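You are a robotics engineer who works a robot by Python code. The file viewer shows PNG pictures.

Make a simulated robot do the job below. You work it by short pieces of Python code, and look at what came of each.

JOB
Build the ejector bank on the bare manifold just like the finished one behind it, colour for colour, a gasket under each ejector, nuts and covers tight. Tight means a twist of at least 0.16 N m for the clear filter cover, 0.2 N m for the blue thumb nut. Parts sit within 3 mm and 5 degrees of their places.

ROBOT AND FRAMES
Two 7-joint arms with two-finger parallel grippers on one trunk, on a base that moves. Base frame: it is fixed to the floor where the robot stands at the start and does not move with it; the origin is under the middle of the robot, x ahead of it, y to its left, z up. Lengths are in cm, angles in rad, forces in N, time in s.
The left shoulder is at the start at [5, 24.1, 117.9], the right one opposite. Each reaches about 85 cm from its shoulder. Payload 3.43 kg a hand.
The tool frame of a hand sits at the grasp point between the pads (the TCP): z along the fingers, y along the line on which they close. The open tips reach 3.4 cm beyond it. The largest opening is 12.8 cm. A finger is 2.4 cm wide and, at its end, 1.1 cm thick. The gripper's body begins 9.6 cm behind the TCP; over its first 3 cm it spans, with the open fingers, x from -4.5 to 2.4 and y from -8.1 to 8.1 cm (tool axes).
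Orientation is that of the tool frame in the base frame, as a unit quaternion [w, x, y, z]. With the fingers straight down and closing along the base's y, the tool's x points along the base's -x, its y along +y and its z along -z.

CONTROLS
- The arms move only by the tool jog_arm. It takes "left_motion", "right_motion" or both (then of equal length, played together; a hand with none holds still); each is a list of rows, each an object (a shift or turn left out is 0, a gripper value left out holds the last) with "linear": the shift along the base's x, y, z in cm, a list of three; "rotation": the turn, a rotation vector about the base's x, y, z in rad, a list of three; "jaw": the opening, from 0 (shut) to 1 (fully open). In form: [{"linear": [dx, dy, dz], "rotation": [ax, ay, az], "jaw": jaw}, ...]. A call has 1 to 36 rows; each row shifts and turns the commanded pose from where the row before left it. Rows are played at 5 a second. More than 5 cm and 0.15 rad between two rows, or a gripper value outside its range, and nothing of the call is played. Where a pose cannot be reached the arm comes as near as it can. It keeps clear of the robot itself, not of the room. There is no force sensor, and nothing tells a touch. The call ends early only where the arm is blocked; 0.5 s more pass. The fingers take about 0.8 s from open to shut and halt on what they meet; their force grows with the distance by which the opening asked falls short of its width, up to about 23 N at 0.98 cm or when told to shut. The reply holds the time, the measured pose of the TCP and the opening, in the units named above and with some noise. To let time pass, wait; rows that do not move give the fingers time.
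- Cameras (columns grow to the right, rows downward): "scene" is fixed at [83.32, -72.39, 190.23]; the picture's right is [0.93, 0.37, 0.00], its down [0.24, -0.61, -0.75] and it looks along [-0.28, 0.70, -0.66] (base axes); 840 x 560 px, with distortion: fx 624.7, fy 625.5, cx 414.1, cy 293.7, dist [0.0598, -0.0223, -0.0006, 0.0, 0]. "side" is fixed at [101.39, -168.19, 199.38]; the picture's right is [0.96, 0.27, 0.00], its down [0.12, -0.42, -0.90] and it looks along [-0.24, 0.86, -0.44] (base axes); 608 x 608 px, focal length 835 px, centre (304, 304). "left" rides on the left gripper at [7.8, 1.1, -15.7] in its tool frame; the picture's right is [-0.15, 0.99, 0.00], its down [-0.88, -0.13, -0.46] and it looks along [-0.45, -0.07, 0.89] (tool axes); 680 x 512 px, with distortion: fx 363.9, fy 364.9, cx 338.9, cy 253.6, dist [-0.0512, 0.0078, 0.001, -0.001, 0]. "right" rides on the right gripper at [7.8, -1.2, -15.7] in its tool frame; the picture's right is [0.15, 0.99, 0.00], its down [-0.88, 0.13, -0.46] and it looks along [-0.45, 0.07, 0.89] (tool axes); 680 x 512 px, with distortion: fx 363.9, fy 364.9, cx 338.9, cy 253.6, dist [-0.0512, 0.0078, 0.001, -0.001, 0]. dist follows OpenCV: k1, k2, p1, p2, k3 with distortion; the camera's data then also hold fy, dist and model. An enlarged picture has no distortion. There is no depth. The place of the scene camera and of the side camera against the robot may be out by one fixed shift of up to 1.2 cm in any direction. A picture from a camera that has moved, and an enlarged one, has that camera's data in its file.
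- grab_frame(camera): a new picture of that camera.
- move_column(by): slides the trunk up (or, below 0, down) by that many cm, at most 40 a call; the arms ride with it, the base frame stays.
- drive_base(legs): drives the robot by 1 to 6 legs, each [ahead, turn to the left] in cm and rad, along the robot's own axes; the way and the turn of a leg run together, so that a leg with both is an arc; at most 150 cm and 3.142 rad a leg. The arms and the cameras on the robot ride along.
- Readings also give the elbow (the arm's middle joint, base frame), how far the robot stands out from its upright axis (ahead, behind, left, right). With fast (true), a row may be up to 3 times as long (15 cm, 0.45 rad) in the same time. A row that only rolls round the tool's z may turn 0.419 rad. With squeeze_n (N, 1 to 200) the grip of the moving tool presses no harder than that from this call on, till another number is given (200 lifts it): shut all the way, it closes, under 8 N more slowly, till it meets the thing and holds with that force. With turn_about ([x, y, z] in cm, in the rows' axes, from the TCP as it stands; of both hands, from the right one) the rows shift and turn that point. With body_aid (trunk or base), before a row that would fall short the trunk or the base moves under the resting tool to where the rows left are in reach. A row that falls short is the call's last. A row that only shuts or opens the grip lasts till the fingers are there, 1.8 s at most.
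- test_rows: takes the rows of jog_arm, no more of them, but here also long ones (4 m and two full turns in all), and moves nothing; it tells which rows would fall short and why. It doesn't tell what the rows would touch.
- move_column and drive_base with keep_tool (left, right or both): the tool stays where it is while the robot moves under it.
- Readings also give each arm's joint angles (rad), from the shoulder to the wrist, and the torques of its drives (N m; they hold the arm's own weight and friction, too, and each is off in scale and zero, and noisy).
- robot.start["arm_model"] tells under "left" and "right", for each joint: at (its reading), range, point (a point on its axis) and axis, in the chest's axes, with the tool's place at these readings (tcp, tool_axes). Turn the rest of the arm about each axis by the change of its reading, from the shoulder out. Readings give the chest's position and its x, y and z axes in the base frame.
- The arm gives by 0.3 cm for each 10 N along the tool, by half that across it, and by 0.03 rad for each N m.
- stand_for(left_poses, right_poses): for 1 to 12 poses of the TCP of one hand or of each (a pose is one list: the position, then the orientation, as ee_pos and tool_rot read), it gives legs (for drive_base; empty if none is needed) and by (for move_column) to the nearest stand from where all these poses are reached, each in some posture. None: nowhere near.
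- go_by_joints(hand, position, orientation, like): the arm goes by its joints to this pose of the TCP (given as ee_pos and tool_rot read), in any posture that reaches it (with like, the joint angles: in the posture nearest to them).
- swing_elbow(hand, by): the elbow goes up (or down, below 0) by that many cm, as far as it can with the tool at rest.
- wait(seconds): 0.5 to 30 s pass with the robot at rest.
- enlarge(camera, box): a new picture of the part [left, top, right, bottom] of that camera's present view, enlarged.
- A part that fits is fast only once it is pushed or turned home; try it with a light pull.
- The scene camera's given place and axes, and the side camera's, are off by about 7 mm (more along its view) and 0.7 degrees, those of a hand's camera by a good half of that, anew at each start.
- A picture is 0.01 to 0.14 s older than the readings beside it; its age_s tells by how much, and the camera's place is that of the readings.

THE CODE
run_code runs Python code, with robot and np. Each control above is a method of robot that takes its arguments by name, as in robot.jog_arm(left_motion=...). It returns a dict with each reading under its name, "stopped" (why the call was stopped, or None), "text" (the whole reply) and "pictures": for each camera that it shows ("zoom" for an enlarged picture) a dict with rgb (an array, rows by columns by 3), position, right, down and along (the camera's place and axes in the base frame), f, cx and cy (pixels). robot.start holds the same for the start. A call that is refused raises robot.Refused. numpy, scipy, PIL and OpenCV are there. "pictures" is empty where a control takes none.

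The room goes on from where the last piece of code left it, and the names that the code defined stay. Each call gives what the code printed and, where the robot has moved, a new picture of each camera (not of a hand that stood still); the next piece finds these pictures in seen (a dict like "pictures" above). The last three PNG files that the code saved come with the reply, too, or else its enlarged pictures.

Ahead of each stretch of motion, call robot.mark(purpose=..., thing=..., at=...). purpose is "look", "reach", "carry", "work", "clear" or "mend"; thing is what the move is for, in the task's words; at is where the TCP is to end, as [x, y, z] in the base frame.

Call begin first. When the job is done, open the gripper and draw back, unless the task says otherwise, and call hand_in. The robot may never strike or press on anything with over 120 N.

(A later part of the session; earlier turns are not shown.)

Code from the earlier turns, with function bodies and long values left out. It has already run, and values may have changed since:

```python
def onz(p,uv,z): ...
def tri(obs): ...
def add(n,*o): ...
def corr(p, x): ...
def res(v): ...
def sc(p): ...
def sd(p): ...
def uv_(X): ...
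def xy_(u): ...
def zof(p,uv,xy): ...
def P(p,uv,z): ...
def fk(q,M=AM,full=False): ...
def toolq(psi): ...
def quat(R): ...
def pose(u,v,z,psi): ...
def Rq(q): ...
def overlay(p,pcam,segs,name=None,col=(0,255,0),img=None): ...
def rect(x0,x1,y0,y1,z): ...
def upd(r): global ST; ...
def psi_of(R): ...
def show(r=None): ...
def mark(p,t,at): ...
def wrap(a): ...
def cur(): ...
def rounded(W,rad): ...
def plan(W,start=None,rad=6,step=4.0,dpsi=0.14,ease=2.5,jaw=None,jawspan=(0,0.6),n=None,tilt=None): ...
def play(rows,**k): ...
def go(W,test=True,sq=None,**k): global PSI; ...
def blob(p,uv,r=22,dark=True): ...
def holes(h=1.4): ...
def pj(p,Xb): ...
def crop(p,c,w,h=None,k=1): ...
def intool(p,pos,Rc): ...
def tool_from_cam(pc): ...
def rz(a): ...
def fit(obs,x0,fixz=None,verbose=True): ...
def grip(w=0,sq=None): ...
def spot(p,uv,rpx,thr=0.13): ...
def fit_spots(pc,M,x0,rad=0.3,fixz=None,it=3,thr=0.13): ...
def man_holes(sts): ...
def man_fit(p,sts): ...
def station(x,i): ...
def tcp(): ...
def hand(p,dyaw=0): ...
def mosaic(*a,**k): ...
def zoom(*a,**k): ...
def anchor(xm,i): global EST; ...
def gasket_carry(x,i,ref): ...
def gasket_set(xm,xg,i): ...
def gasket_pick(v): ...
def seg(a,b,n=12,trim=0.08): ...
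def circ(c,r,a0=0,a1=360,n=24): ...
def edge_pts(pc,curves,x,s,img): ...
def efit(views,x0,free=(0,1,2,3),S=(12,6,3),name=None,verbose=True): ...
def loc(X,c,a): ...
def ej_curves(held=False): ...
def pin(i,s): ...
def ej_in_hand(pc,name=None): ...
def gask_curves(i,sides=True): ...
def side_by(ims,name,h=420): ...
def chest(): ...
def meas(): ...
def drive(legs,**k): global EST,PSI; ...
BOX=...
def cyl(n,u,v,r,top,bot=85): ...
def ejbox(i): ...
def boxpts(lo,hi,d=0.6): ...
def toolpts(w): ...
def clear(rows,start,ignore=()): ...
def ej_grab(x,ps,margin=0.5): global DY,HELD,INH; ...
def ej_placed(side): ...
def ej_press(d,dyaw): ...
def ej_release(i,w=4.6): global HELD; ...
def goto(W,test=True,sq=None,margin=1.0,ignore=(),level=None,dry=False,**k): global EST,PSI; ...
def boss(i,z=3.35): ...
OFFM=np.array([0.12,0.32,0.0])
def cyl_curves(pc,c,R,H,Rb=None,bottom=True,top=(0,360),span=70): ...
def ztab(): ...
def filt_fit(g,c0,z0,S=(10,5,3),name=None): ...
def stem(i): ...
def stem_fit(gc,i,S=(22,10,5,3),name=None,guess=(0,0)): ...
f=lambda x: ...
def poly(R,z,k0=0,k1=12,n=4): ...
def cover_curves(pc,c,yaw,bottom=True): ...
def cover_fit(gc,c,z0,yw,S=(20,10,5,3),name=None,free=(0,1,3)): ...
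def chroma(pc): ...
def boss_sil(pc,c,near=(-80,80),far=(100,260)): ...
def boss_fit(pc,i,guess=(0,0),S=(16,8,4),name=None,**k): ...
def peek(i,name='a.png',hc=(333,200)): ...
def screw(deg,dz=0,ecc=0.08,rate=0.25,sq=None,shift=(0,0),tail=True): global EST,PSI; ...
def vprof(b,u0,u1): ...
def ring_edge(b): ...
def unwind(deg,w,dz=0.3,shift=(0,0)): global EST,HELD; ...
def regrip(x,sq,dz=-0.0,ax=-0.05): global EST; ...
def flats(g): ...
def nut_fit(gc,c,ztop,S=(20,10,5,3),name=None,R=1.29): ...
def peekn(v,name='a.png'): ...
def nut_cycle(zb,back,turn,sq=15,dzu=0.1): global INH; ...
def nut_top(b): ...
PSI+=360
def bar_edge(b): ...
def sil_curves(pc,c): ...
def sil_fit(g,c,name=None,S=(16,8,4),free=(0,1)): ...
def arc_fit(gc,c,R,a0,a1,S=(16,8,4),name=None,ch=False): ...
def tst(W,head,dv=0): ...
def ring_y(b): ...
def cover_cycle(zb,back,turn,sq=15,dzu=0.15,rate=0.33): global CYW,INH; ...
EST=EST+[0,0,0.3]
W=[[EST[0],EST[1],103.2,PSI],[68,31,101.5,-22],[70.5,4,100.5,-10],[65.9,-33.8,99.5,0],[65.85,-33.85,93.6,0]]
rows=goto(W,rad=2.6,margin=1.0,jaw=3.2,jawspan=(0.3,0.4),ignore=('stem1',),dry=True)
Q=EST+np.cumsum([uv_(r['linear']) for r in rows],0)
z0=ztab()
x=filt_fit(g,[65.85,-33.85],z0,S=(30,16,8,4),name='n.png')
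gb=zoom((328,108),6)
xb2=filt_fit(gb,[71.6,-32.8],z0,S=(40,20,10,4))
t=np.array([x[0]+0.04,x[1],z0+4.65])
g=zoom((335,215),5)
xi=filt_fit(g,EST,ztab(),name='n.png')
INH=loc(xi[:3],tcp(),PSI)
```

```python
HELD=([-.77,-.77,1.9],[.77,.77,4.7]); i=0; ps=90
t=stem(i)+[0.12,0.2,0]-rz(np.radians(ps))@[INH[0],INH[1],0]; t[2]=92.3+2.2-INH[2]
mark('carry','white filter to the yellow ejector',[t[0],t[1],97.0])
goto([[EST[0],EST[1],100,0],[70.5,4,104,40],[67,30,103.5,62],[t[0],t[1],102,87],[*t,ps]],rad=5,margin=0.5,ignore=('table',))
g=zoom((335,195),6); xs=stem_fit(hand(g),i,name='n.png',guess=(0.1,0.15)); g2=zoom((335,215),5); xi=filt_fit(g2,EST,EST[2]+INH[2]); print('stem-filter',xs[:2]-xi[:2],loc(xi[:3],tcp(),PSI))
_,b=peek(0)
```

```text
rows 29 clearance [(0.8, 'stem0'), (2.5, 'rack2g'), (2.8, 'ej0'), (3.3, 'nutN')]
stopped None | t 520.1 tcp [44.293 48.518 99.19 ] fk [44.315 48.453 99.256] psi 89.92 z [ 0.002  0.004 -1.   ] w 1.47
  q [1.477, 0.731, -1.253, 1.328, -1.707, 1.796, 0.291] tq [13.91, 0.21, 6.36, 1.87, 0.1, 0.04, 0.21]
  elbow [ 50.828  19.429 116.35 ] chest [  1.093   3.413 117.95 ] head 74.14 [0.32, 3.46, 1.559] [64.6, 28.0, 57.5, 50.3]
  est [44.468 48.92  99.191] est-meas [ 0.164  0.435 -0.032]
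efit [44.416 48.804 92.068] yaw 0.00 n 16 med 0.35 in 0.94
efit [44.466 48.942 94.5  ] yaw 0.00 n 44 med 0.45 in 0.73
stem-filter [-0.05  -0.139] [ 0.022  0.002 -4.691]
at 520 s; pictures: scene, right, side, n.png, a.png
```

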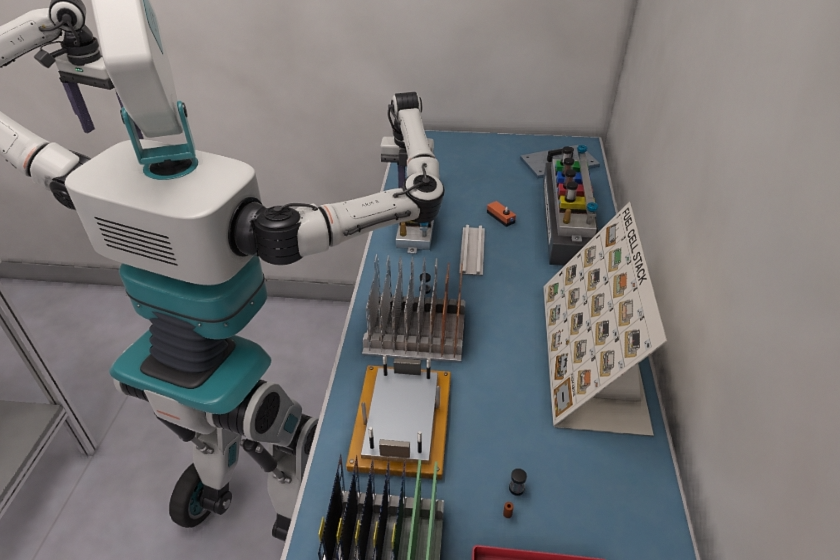

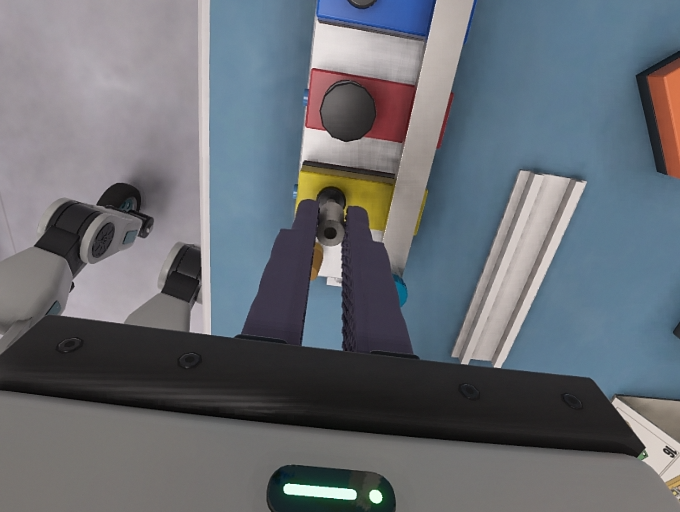

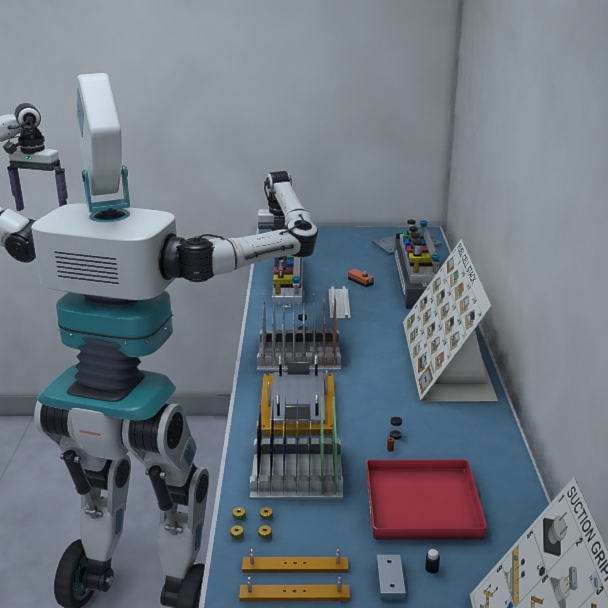

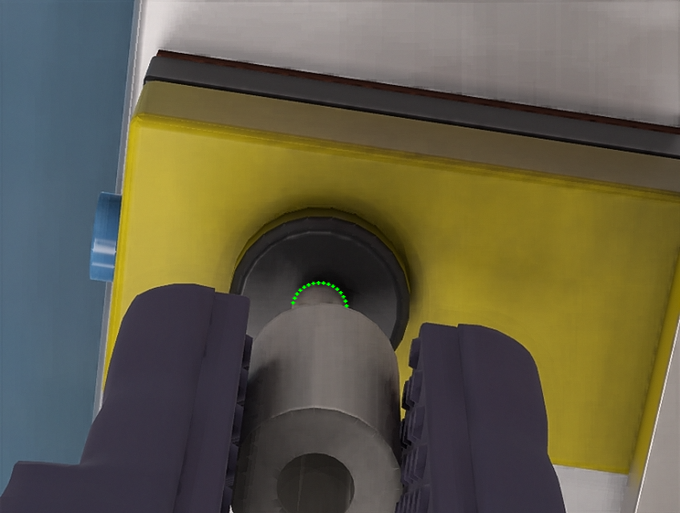

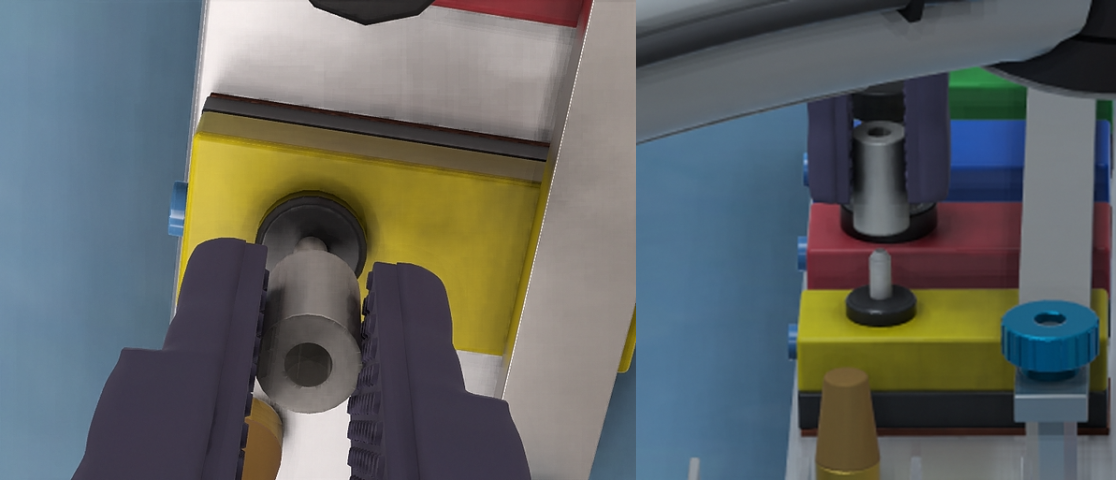

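```python
t=EST+[-0.05,-0.085,0]; t[2]=92.25-INH[2]+(EST-meas())[2]
goto([[t[0],t[1],98.6,90],[*t,90]],rad=0.2,margin=-5,step=0.7)
g,b=peek(0); print('bottom',meas()[2]+INH[2])
```

```text
rows 6 clearance [(-0.1, 'stem0'), (0.5, 'ej0'), (2.1, 'bar'), (3.3, 'stem1')]
stopped None | t 521.5 tcp [44.29  48.467 96.97 ] fk [44.222 48.34  97.076] psi 89.92 z [ 0.002  0.004 -1.   ] w 1.47
  q [1.438, 0.74, -1.264, 1.344, -1.721, 1.754, 0.297] tq [11.77, 1.13, 5.44, 2.31, 0.06, -0.15, 0.2]
  elbow [ 50.941  19.232 115.2  ] chest [  1.075   3.387 117.95 ] head 74.14 [0.32, 3.46, 1.559] [64.5, 28.0, 57.6, 50.5]
  est [44.418 48.835 96.91 ] est-meas [ 0.162  0.432 -0.114]
bottom 92.33196246341879
at 522 s; pictures: scene, right, side, a.png
```

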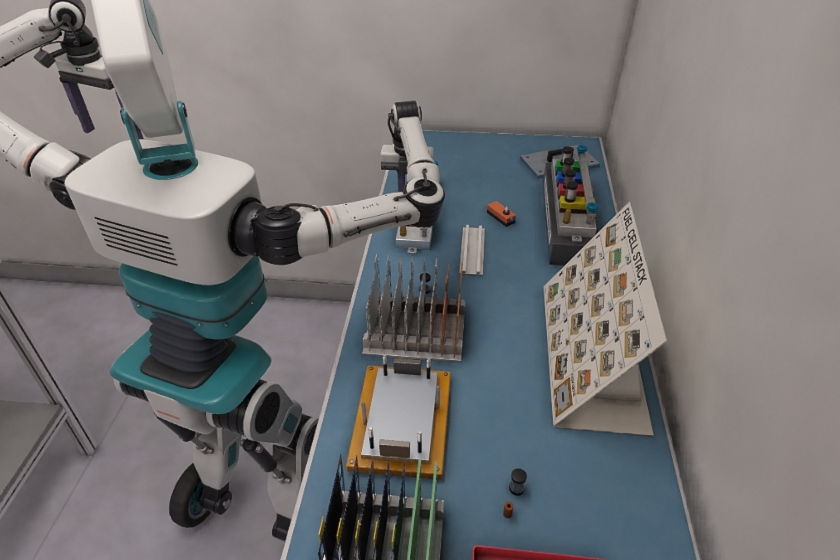

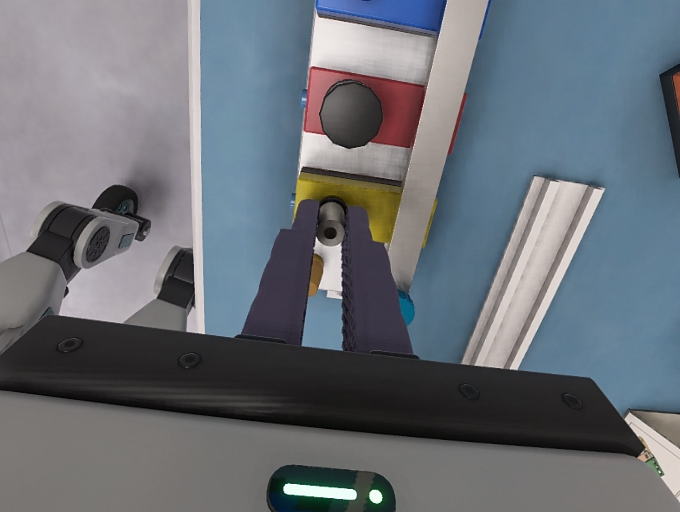

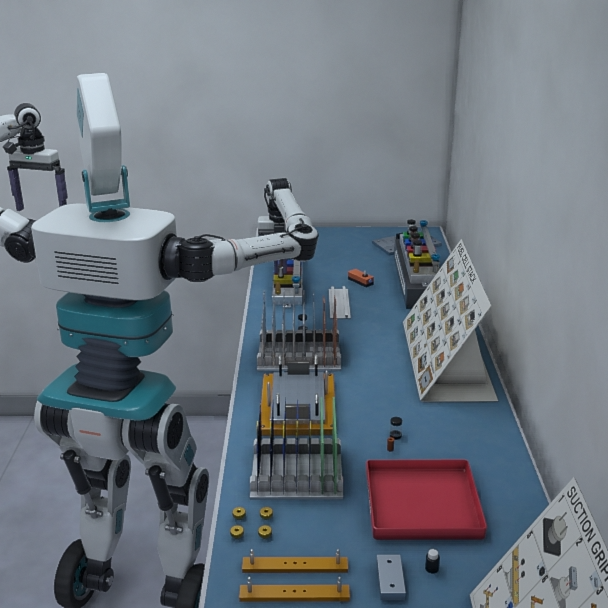

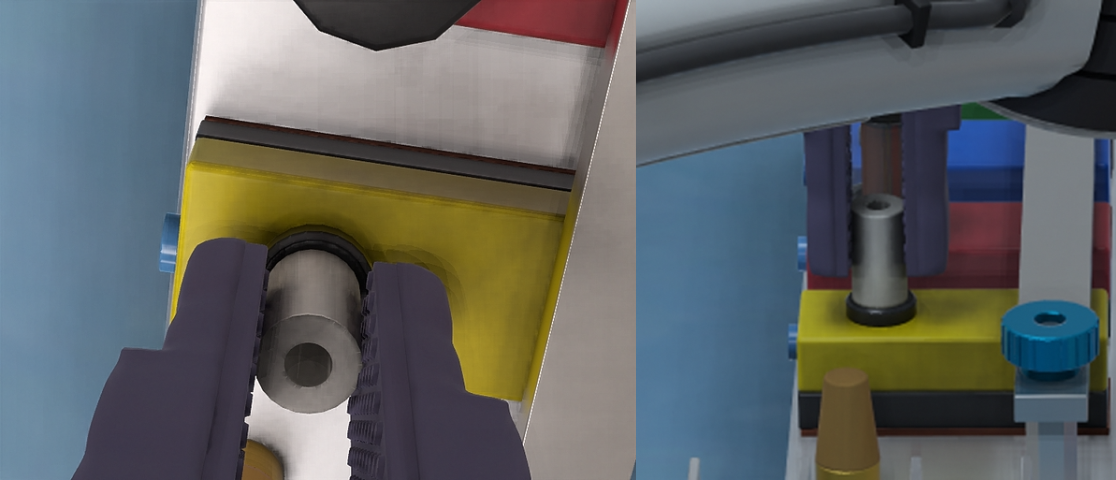

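```python
HELD=None
mark('clear','white filter',[EST[0],EST[1],101])
play([{'jaw':2.8/12.8},{'linear':[0,0,0.3]}]); EST=EST+[0,0,0.3]
cyl('stem0',44.35,48.75,0.8,95.1,91); BOX.pop('covC')
mark('reach','clear filter cover',[73.3,-27.55,95.3])
goto([[EST[0],EST[1],102,90],[68,30,101.5,100],[71.5,4,100.5,110],[73.3,-27.5,99.5,119],[73.3,-27.55,95.3,120]],rad=3,margin=0.3,jaw=4.6,jawspan=(0.25,0.6))
g=zoom((335,205),4); gc=hand(g); z0=ztab()
def cover_find(gc,c,z0):
    out=[]
    for yw in (0,10,20):
        x=cover_fit(gc,c,z0,np.radians(PSI+yw),S=(30,16,8,4)); out.append(x); print(x[:2],np.degrees(x[3])%30)
    k=int(np.argmin([sum(abs(wrap(12*(a[3]-b[3]))) for b in out) for a in out])); x=out[k]
    return efit([(gc,cover_curves(gc,x[:3],x[3],False))],x,free=(0,1,3),S=(4,),name='n.png')
x=cover_find(gc,[73.3,-27.55],z0)
```

```text
stopped None | t 522.8 tcp [44.228 48.432 97.31 ] fk [44.281 48.349 97.313] psi 89.92 z [ 0.002  0.004 -1.   ] w 2.84
  q [1.442, 0.74, -1.262, 1.342, -1.719, 1.759, 0.295] tq [13.61, 1.49, 6.3, 2.44, 0.11, 0.01, 0.16]
  elbow [ 50.941  19.232 115.64 ] chest [  1.09    3.403 117.95 ] head 74.14 [0.32, 3.46, 1.559] [64.5, 28.0, 57.5, 50.5]
  rows 27 clearance [(0.6, 'stem0'), (2.0, 'bar'), (2.4, 'ej0'), (3.2, 'nutN')]
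stopped None | t 528.6 tcp [ 73.007 -28.178  95.23 ] fk [ 72.892 -28.03   95.28 ] psi 120.25 z [-0.     0.003 -1.   ] w 4.52
  q [1.552, 2.325, -1.524, 0.955, -1.576, 1.606, -2.173] tq [-8.26, 1.13, 5.14, 1.67, 0.05, -0.06, 0.21]
  elbow [ 43.112 -23.904 117.77 ] chest [  0.958   3.491 117.4  ] head 74.14 [0.32, 3.46, 1.559] [28.0, 28.0, 57.4, 84.1]
  est [ 73.3  -27.55  95.3 ] est-meas [0.35  0.554 0.045]
[ 73.473 -27.625] 23.054798594635855
[ 73.472 -27.631] 23.233592828302605
[ 73.473 -27.625] 23.052160439151606
efit [ 73.473 -27.625  85.925] yaw 113.06 n 20 med 0.05 in 1.00
at 529 s; pictures: scene, right, side, n.png
```

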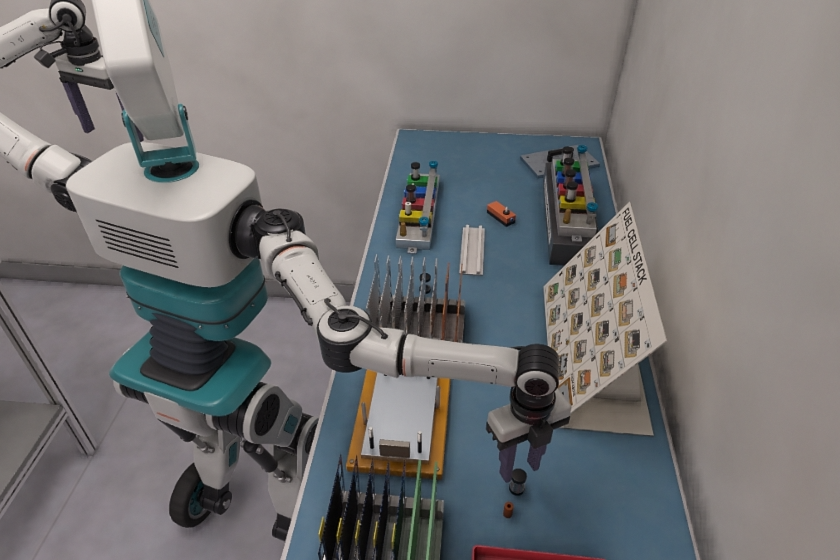

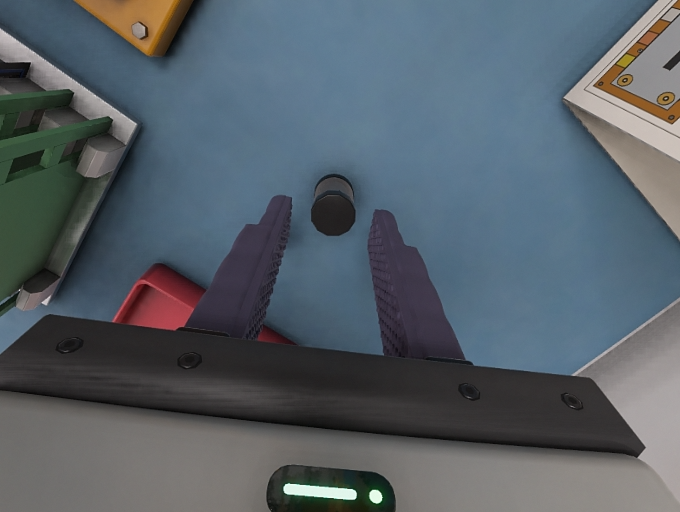

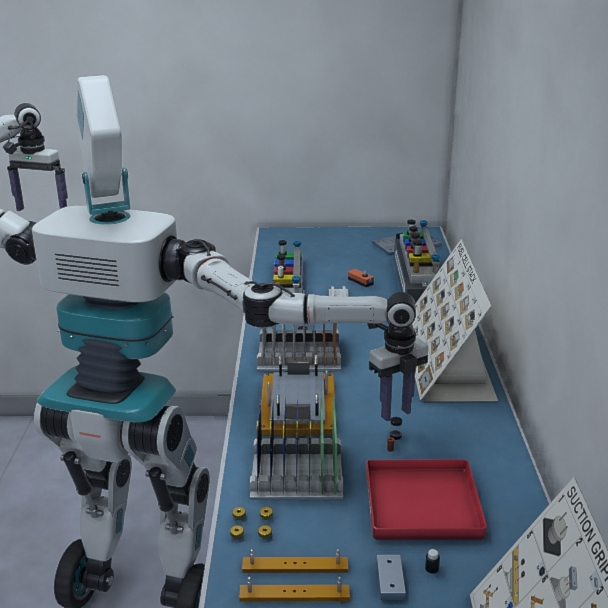

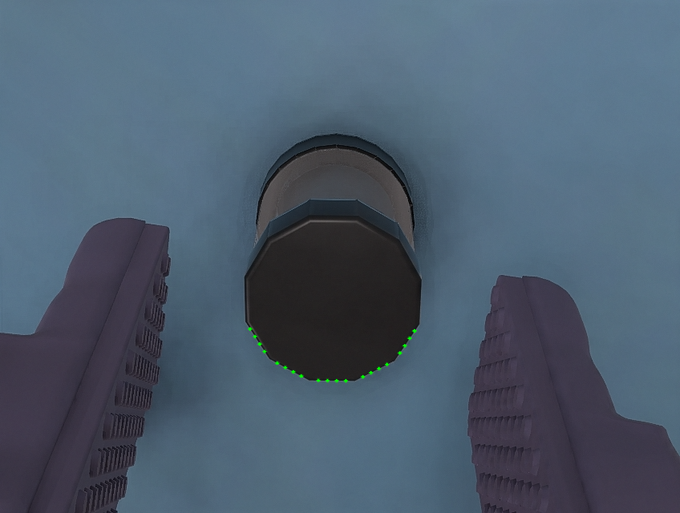

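```python
BOX['brown2']=([70.85,-33.6,85],[72.45,-32.0,88.7])
ps=127; t=np.array([x[0],x[1],z0+6.3])+rz(np.radians(ps))@[0.04,0,0]
mark('reach','clear filter cover',t)
goto([[t[0],t[1],94.3,ps],[*t,ps]],rad=0.8,margin=0.5,step=2.5)
grip(0,15)
g=zoom((333,222),4); gc=hand(g); xi=cover_fit(gc,EST,ztab(),np.radians(PSI+16),S=(12,6,3)); INH=loc(xi[:3],tcp(),PSI); CYW=(np.degrees(xi[3])-PSI)%30; print(INH,CYW)
efit([(gc,cover_curves(gc,xi[:3],xi[3],True))],xi,free=(3,),S=(3,),name='n.png')
```

```text
rows 5 clearance [(1.4, 'brown2'), (3.1, 'table'), (8.5, 'rack2g'), (8.9, 'tray')]
stopped None | t 530.1 tcp [ 73.095 -27.932  92.12 ] fk [ 72.944 -27.905  92.229] psi 127.10 z [ 0.003  0.001 -1.   ] w 4.52
  q [1.609, 2.327, -1.609, 0.962, -1.583, 1.545, -2.286] tq [-8.28, 0.26, 5.14, 1.57, 0.11, -0.02, 0.2]
  elbow [ 43.461 -24.071 116.56 ] chest [  0.956   3.481 117.4  ] head 74.14 [0.32, 3.46, 1.559] [28.0, 28.0, 57.4, 83.7]
  est [ 73.449 -27.593  92.225] est-meas [0.43  0.326 0.05 ]
stopped None | t 531.4 tcp [ 73.095 -27.932  92.12 ] fk [ 72.903 -27.929  92.178] psi 127.00 z [ 0.003  0.001 -1.   ] w 2.69
  q [1.609, 2.327, -1.611, 0.962, -1.583, 1.545, -2.286] tq [-8.1, -0.18, 5.38, 1.32, 0.08, 0.02, 0.17]
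  elbow [ 43.461 -24.071 116.56 ] chest [  0.956   3.481 117.4  ] head 74.14 [0.32, 3.46, 1.559] [28.0, 28.0, 57.4, 83.7]
[-0.291  0.009 -6.269] 15.939586605079626
efit [ 73.617 -27.83   85.956] yaw 142.94 n 40 med 0.81 in 0.50
at 531 s; pictures: scene, right, side, n.png
```

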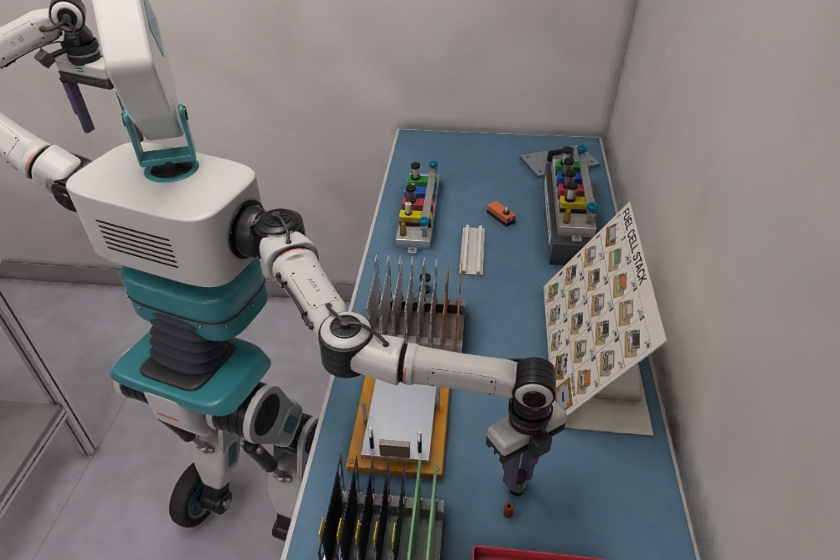

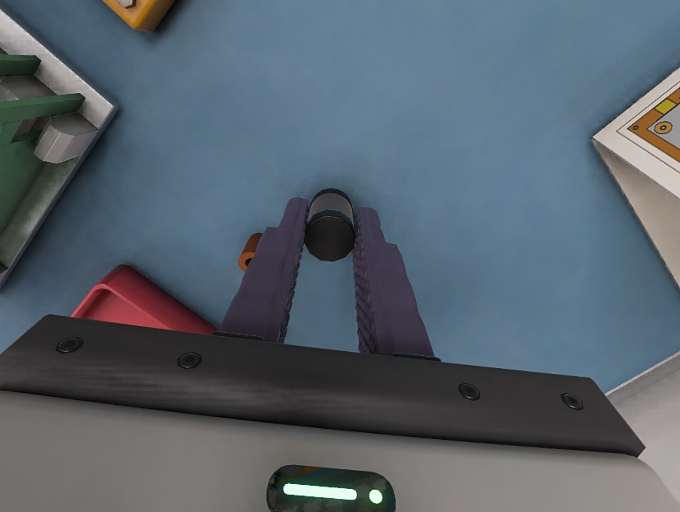

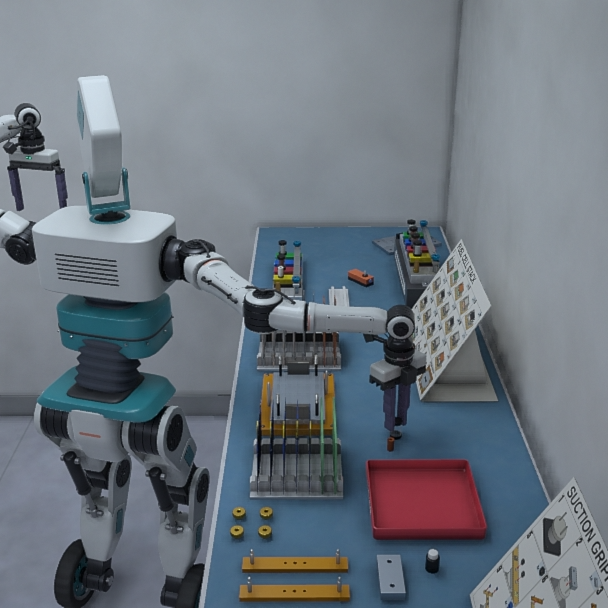

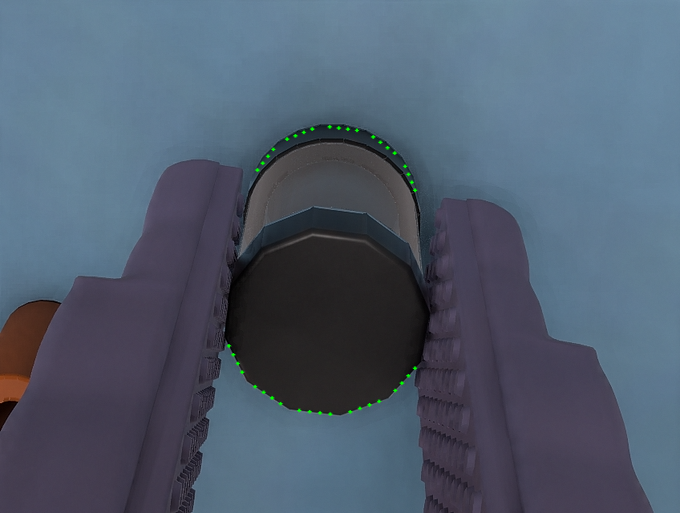

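```python
HELD=([-1.65,-1.35,1.8],[1.1,1.35,6.27]); i=0; ps=268
t=stem(i)+[0.14,0.25,0]-rz(np.radians(ps))@[INH[0],INH[1],0]; t[2]=95.7-INH[2]
mark('carry','clear filter cover to the yellow ejector',[t[0],t[1],98.6])
goto([[EST[0],EST[1],98.5,130],[71.5,4,102,180],[68,29,103,220],[t[0],t[1],103.6,263],[*t,ps]],rad=4,margin=0.4,ignore=('table',))
g=zoom((335,185),5); gc=hand(g); dz=(EST-meas())[2]
xr=arc_fit(gc,stem(i)+[0.14,0.25,dz-0.25],1.0,-60,60,S=(16,8,4),name='f.png')
g2=zoom((333,222),4); xi=cover_fit(hand(g2),EST,EST[2]+INH[2],np.radians(PSI+CYW),S=(30,12,5,3)); print('boss-cover',xr[:2]-xi[:2],loc(xi[:3],tcp(),PSI))
_,b=peek(0)
```

```text
rows 27 clearance [(0.6, 'stem0'), (2.0, 'brown2'), (3.0, 'nutN'), (3.0, 'stem1')]
stopped None | t 537.2 tcp [ 44.22   48.248 102.04 ] fk [ 44.206  48.254 102.045] psi -91.80 z [ 0.003 -0.    -1.   ] w 2.66
  q [1.592, 0.737, -1.354, 1.314, -1.62, 1.798, -2.815] tq [12.89, 0.76, 6.1, 1.65, 0.03, -0.06, 0.21]
  elbow [ 50.924  19.745 118.95 ] chest [  0.906   3.412 118.02 ] head 74.14 [0.32, 3.46, 1.559] [59.7, 28.0, 57.6, 50.2]
  est [ 44.451  48.69  101.969] est-meas [ 0.238  0.439 -0.074]
efit [44.48  49.011 91.776] yaw 0.00 n 20 med 0.17 in 0.95
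boss-cover [-0.001  0.034] [-0.288  0.019 -6.269]
at 537 s; pictures: scene, right, side, f.png, a.png
```

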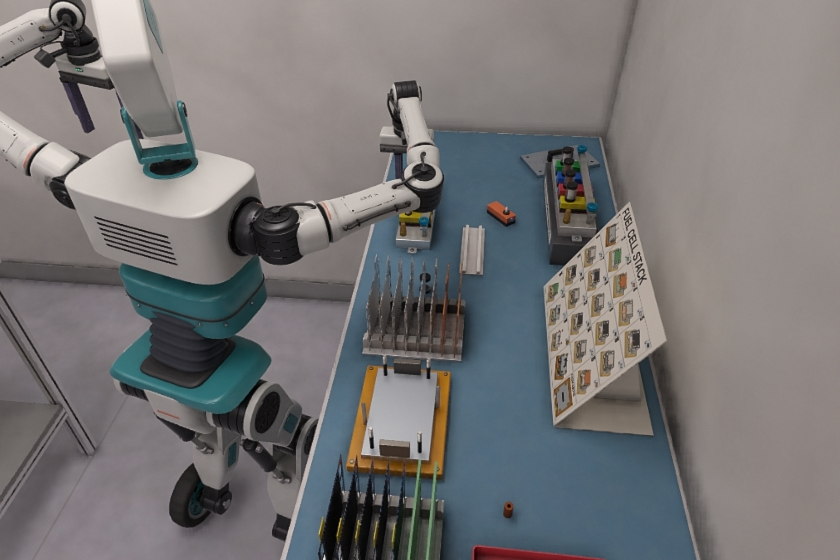

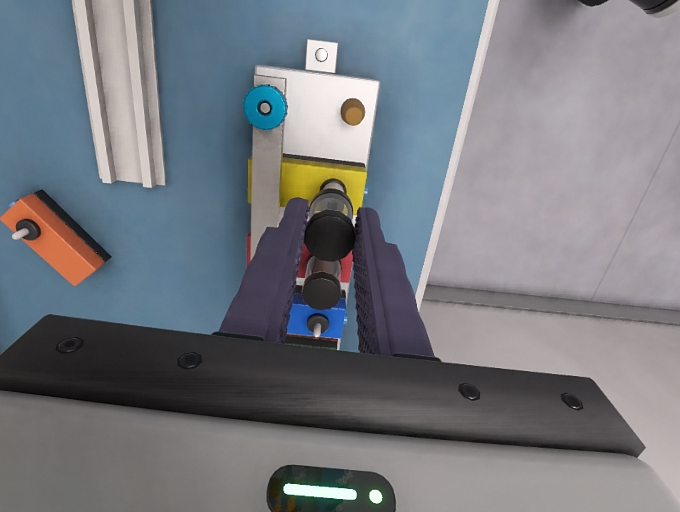

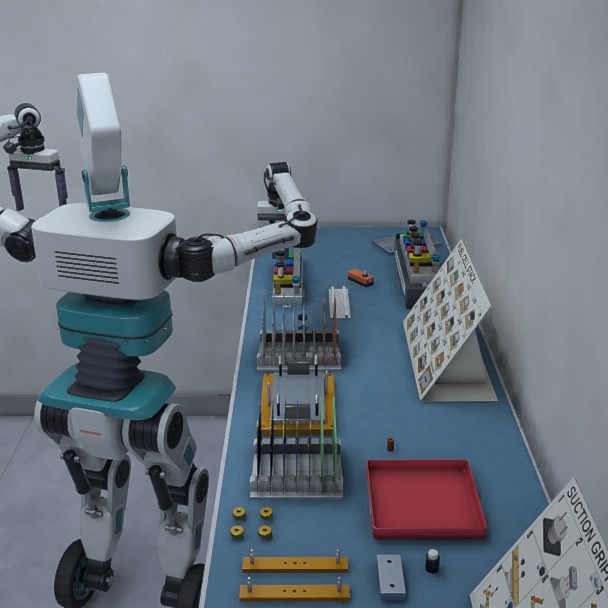

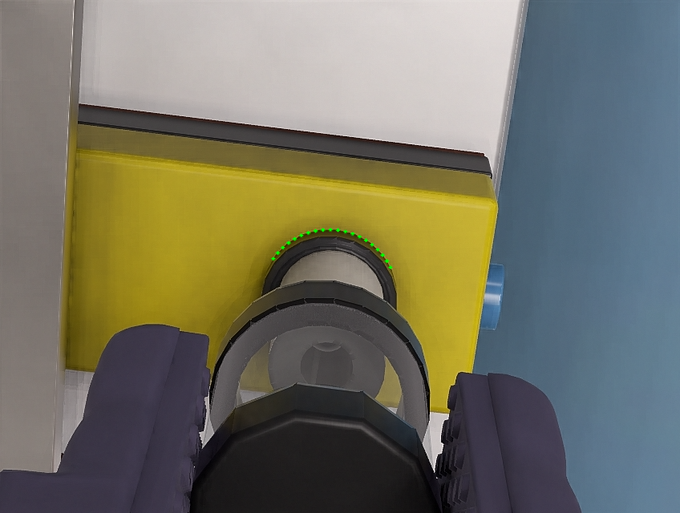

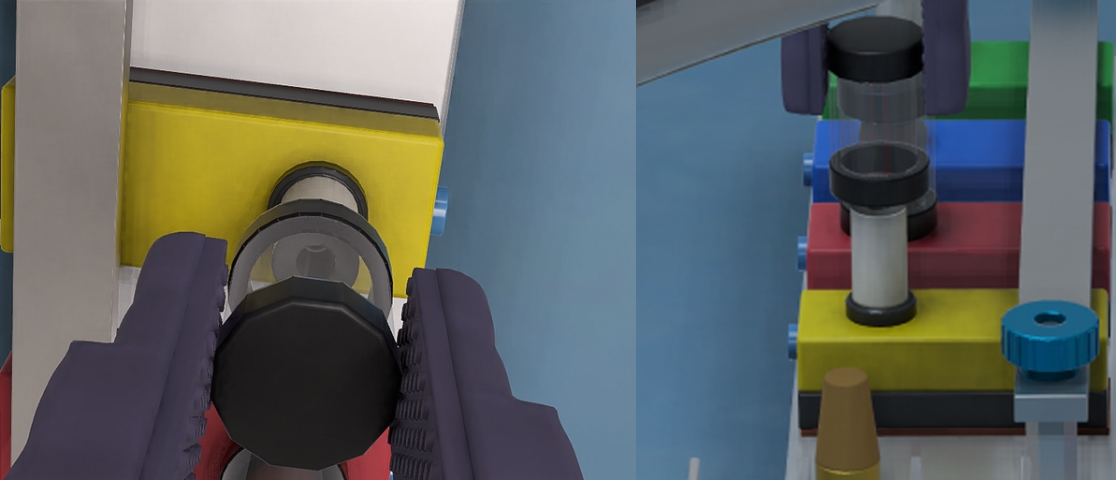

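```python
t=EST+[-0.01,0.03,0]; t[2]=92.1-INH[2]+(EST-meas())[2]
goto([[t[0],t[1],101.3,ps],[*t,ps]],rad=0.2,margin=-5,step=0.9)
g,b0=peek(0); bot=meas()[2]+INH[2]; print('bottom',bot,ring_y(b0)); assert 92.15<bot<92.6
mark('work','clear filter cover on the yellow ejector',[EST[0],EST[1],98.2])
r=screw(325,dz=0.0,ecc=INH[0]+0.06,rate=0.28)
g,b=peek(0); print(ring_y(b),'bottom',meas()[2]+INH[2]); side_by([g,b0,b],'a.png',480)
```

```text
rows 7 clearance [(-0.6, 'stem0'), (0.3, 'ej0'), (2.3, 'bar'), (2.7, 'ej1')]
stopped None | t 538.7 tcp [44.236 48.233 98.56 ] fk [44.082 48.265 98.66 ] psi -91.87 z [ 0.     0.003 -1.   ] w 2.68
  q [1.531, 0.75, -1.368, 1.337, -1.642, 1.733, -2.81] tq [10.09, 0.43, 4.49, 1.61, 0.12, -0.08, 0.15]
  elbow [ 51.196  19.256 117.76 ] chest [  0.881   3.398 118.03 ] head 74.14 [0.32, 3.46, 1.559] [59.7, 28.0, 57.6, 50.4]
  est [44.441 48.72  98.295] est-meas [ 0.282  0.471 -0.315]
bottom 92.34119753457917 [405, 405]
stopped None | t 543.5 tcp [44.467 48.357 98.43 ] fk [44.416 48.264 98.568] psi -57.03 z [ 0.002 -0.004 -1.   ] w 2.66
  q [1.477, 0.733, -1.258, 1.325, -1.703, 1.798, 2.854] tq [11.79, 0.73, 5.47, 1.66, -0.03, 0.16, 0.19]
  elbow [ 50.615  19.787 115.8  ] chest [  1.056   3.392 117.4  ] head 74.14 [0.32, 3.46, 1.559] [61.5, 28.0, 57.4, 50.3]
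  PSI -57 lag -0.03 est-meas [ 0.134  0.447 -0.204] z 98.5 tq7 0.19
[405, 403] bottom 92.2299219450556
at 543 s; pictures: scene, right, side, a.png
```

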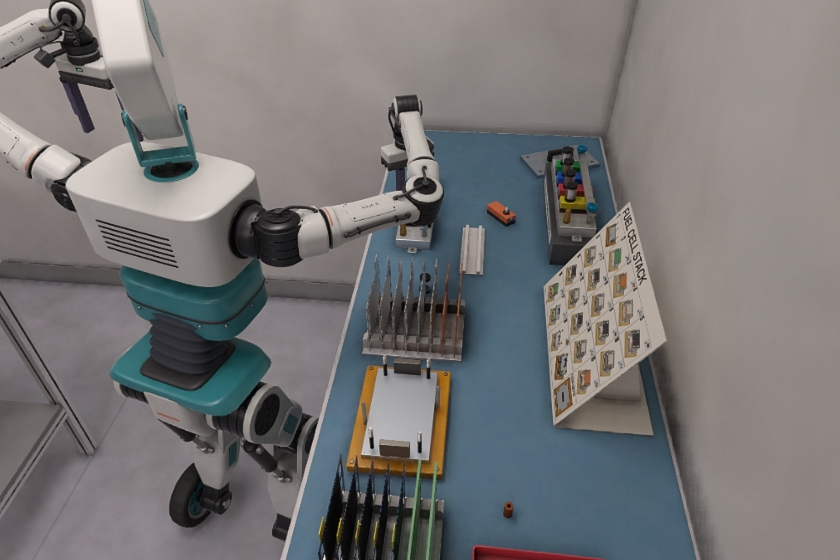

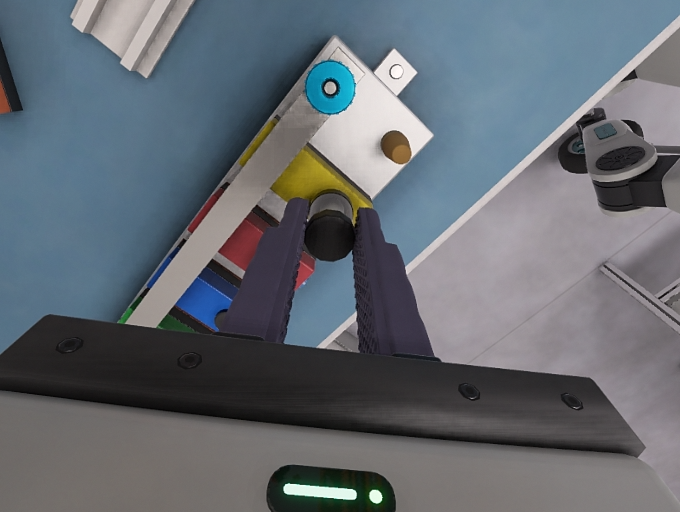

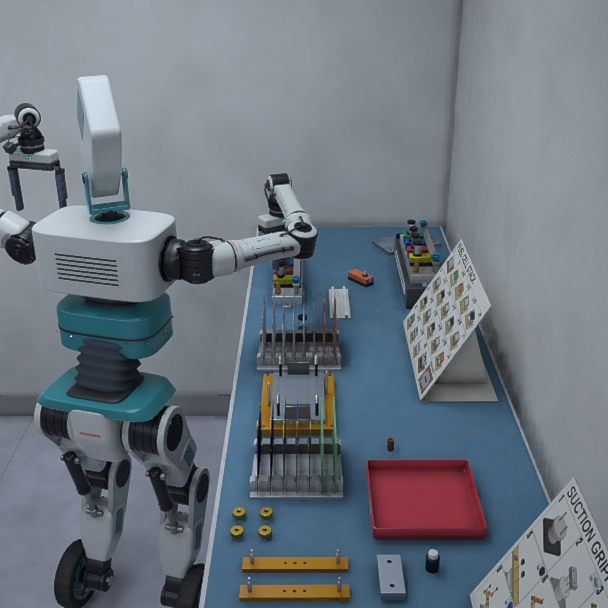

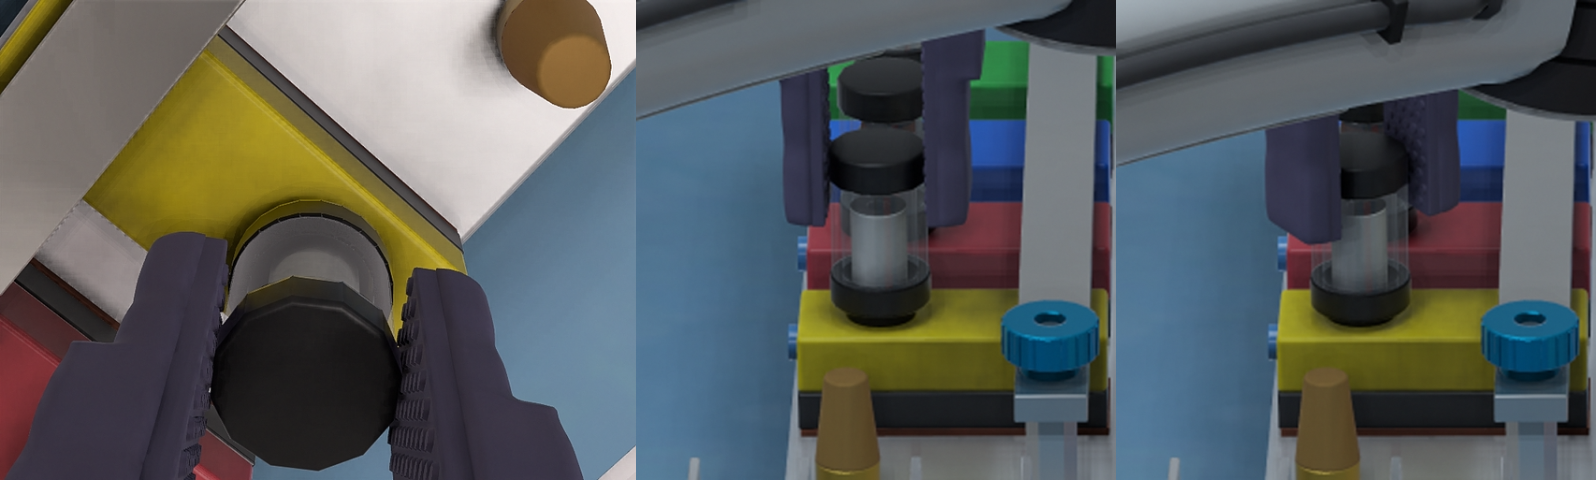

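```python
def cover_cycle(zb,back,turn,sq=15,dzu=0.15,rate=0.33):
    global INH,CYW
    yw=np.radians(PSI+CYW); sh=(rz(np.radians(PSI))@[INH[0]+0.05,0,0])[:2]
    unwind(back,3.9,dz=dzu,shift=sh)
    g=zoom((333,222),4); x=cover_fit(hand(g),EST,zb+(EST-meas())[2],yw,S=(20,8,4)); rel=loc(x[:3],tcp(),PSI); CYW=(np.degrees(x[3])-PSI)%30; print('  cover rel',rel,CYW); assert np.abs(rel[:2]).max()<0.6
    dz=float(np.clip(6.35+rel[2],-0.3,0.3)); regrip(x,sq,dz=dz); INH=np.array([-0.05,0,rel[2]-dz])
    if turn: return screw(turn,dz=-0.16*turn/320,ecc=0.03,rate=rate)
zb=92.23
for k in range(2):
    r=cover_cycle(zb,325,325,dzu=0.2); zb-=0.136
    g,b=peek(0)
    if r['right_joint torques'][6]>0.33: break
```

```text
stopped None | t 544.1 tcp [44.462 48.337 98.41 ] fk [44.499 48.262 98.593] psi -56.92 z [ 0.003 -0.002 -1.   ] w 3.86
  q [1.478, 0.733, -1.258, 1.323, -1.703, 1.799, 2.852] tq [13.76, 1.25, 6.11, 1.9, 0.12, 0.04, 0.11]
  elbow [ 50.615  19.787 115.8  ] chest [  1.078   3.396 117.4  ] head 74.14 [0.32, 3.46, 1.559] [61.5, 28.0, 57.4, 50.3]
stopped None | t 547.8 tcp [44.235 48.42  98.38 ] fk [44.285 48.351 98.523] psi -91.80 z [-0.002 -0.001 -1.   ] w 3.86
  q [1.532, 0.745, -1.363, 1.326, -1.641, 1.738, -2.813] tq [13.38, 0.23, 6.19, 1.34, 0.07, 0.01, 0.23]
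  elbow [ 51.342  19.641 117.08 ] chest [  1.07    3.367 117.75 ] head 74.14 [0.32, 3.46, 1.559] [59.8, 28.0, 57.5, 50.3]
  PSI 268 lag 0.2 est-meas [0.23  0.586 0.044] z 98.45 tq7 0.23
  cover rel [-0.124  0.019 -6.221] 20.438234425636892
stopped None | t 549.0 tcp [44.235 48.534 98.7  ] fk [44.281 48.511 98.706] psi -91.80 z [-0.002 -0.001 -1.   ] w 2.66
  q [1.536, 0.74, -1.363, 1.318, -1.641, 1.74, -2.815] tq [13.16, 0.56, 6.0, 1.64, -0.02, 0.02, 0.17]
  elbow [ 50.86   19.544 117.34 ] chest [  1.06   3.37 117.75] head 74.14 [0.32, 3.46, 1.559] [60.0, 28.0, 57.5, 50.2]
stopped None | t 553.2 tcp [44.332 48.549 98.48 ] fk [44.273 48.547 98.614] psi -56.92 z [-0.002 -0.003 -1.   ] w 2.66
  q [1.477, 0.724, -1.265, 1.311, -1.702, 1.789, 2.85] tq [13.8, 2.0, 6.47, 1.01, -0.88, 0.06, 0.2]
  elbow [ 50.373  19.739 115.84 ] chest [  1.038   3.366 117.72 ] head 74.15 [0.31, 3.46, 1.559] [61.8, 28.0, 57.5, 50.1]
  PSI -57 lag 0.08 est-meas [ 0.192  0.493 -0.085] z 98.55 tq7 0.2
stopped None | t 554.5 tcp [44.305 48.639 98.58 ] fk [44.322 48.534 98.67 ] psi -56.92 z [-0.002 -0.003 -1.   ] w 3.89
  q [1.478, 0.723, -1.264, 1.309, -1.702, 1.792, 2.85] tq [13.11, 0.48, 6.16, 2.29, 0.08, 0.06, 0.2]
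  elbow [ 50.421  20.068 115.88 ] chest [  1.07    3.367 117.72 ] head 74.14 [0.32, 3.46, 1.559] [61.8, 28.0, 57.5, 50.1]
stopped None | t 558.1 tcp [44.305 48.639 98.55 ] fk [44.401 48.524 98.649] psi -91.80 z [-0.    -0.003 -1.   ] w 3.89
  q [1.534, 0.737, -1.36, 1.312, -1.646, 1.745, -2.82] tq [13.16, 0.89, 6.31, 2.0, 0.17, 0.04, 0.14]
  elbow [ 50.873  19.748 117.17 ] chest [  1.06   3.37 117.72] head 74.14 [0.32, 3.46, 1.559] [60.0, 28.0, 57.5, 50.2]
  PSI 268 lag 0.2 est-meas [0.188 0.472 0.062] z 98.6 tq7 0.14
  cover rel [ 0.042 -0.022 -6.506] 25.685816922028323
stopped None | t 559.3 tcp [44.282 48.438 98.55 ] fk [44.326 48.436 98.58 ] psi -91.80 z [-0.    -0.003 -1.   ] w 2.67
  q [1.531, 0.74, -1.358, 1.319, -1.646, 1.744, -2.817] tq [13.09, 0.71, 6.15, 1.77, -0.02, 0.06, 0.17]
  elbow [ 51.132  19.481 116.7  ] chest [  1.06   3.37 117.72] head 74.14 [0.32, 3.46, 1.559] [59.9, 28.0, 57.5, 50.3]
stopped None | t 563.5 tcp [44.254 48.373 98.35 ] fk [44.307 48.378 98.334] psi -57.03 z [ 0.004 -0.001 -1.   ] w 2.67
  q [1.482, 0.728, -1.269, 1.321, -1.7, 1.791, 2.859] tq [11.33, -0.29, 5.61, 2.63, 0.53, 0.06, 0.23]
  elbow [ 50.686  19.861 115.65 ] chest [  1.103   3.338 117.28 ] head 74.14 [0.32, 3.46, 1.559] [61.6, 28.0, 57.3, 50.2]
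  PSI -57 lag -0.03 est-meas [0.218 0.581 0.001] z 98.34 tq7 0.23
at 563 s; pictures: scene, side, a.png
```

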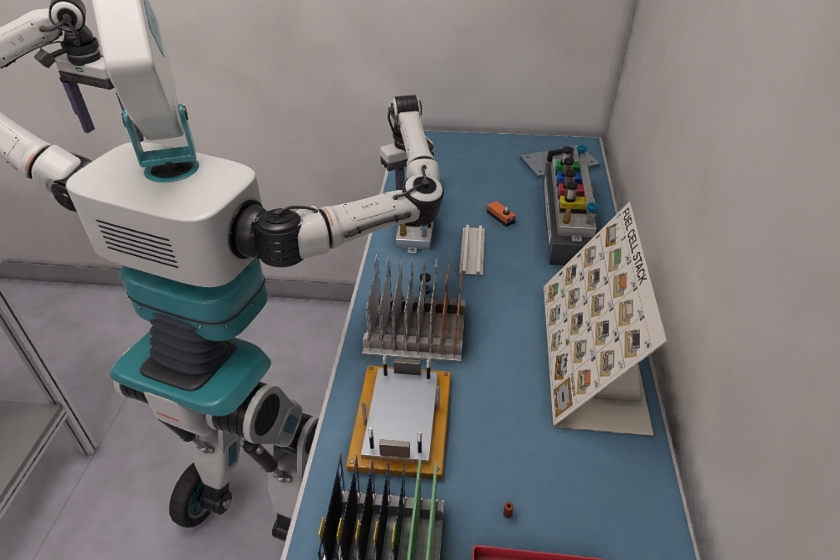

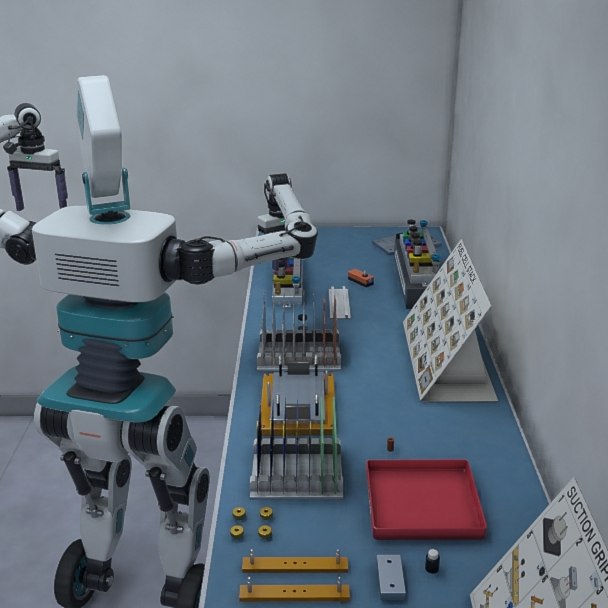

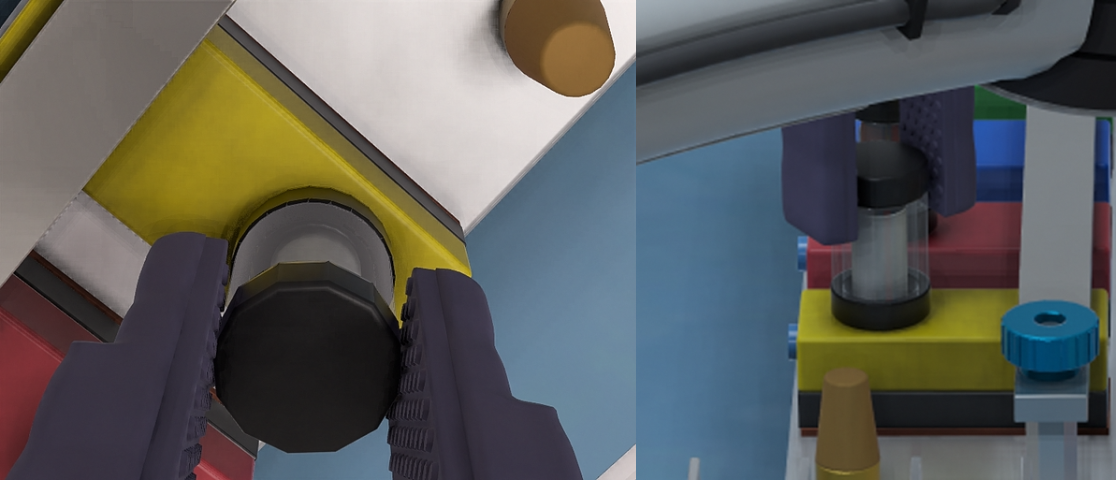

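```python
cover_cycle(zb,165,0,sq=19)
g0=zoom((333,222),4); a0=flats(g0)
r=screw(122,dz=-0.04,ecc=0.05,rate=0.2)
g1=zoom((333,222),4); a1=flats(g1); g,b=peek(0)
```

```text
stopped None | t 564.6 tcp [44.264 48.298 98.36 ] fk [44.263 48.392 98.445] psi -57.03 z [ 0.003 -0.002 -1.   ] w 3.87
  q [1.484, 0.728, -1.269, 1.323, -1.7, 1.792, 2.859] tq [13.55, 1.33, 6.19, 1.78, 0.1, 0.08, 0.1]
  elbow [ 50.686  19.861 115.65 ] chest [  1.094   3.34  117.28 ] head 74.14 [0.32, 3.46, 1.559] [61.6, 28.0, 57.3, 50.2]
stopped None | t 566.9 tcp [44.393 48.315 98.28 ] fk [44.412 48.311 98.467] psi 108.24 z [-0.003 -0.    -1.   ] w 3.87
  q [1.524, 0.745, -1.346, 1.326, -1.649, 1.749, -0.026] tq [13.41, 1.18, 6.02, 1.86, 0.01, -0.02, 0.13]
  elbow [ 51.105  19.343 116.99 ] chest [  1.131   3.402 117.58 ] head 74.14 [0.32, 3.46, 1.559] [63.1, 28.0, 57.4, 50.4]
  PSI 108 lag 0.24 est-meas [0.164 0.501 0.12 ] z 98.37 tq7 0.13
  cover rel [ 0.148  0.055 -6.415] 10.18630551556464
stopped None | t 568.2 tcp [44.262 48.557 98.34 ] fk [44.361 48.561 98.404] psi 108.09 z [ 0.003  0.    -1.   ] w 2.65
  q [1.524, 0.737, -1.347, 1.319, -1.655, 1.747, -0.023] tq [13.04, -0.68, 6.06, 2.48, 0.62, 0.01, 0.19]
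  elbow [ 51.109  19.549 117.11 ] chest [  1.153   3.407 117.58 ] head 74.14 [0.32, 3.46, 1.559] [63.3, 28.0, 57.4, 50.2]
  flats at 10.2 [-0.16   0.008 -6.35 ]
stopped None | t 571.0 tcp [44.082 48.544 98.22 ] fk [44.143 48.525 98.347] psi -13.59 z [-0.002 -0.001 -1.   ] w 2.65
  q [1.482, 0.726, -1.278, 1.318, -1.693, 1.782, 2.101] tq [14.44, 1.21, 7.44, 1.58, -0.13, -0.52, 0.41]
  elbow [ 50.839  19.467 115.81 ] chest [  1.122   3.405 117.57 ] head 74.15 [0.31, 3.46, 1.559] [61.8, 28.0, 57.4, 50.1]
  PSI -14 lag 0.41 est-meas [0.276 0.51  0.105] z 98.28 tq7 0.41
  flats at 19.4 [ 0.126  0.008 -6.35 ]
at 571 s; pictures: scene, right, side, a.png
```

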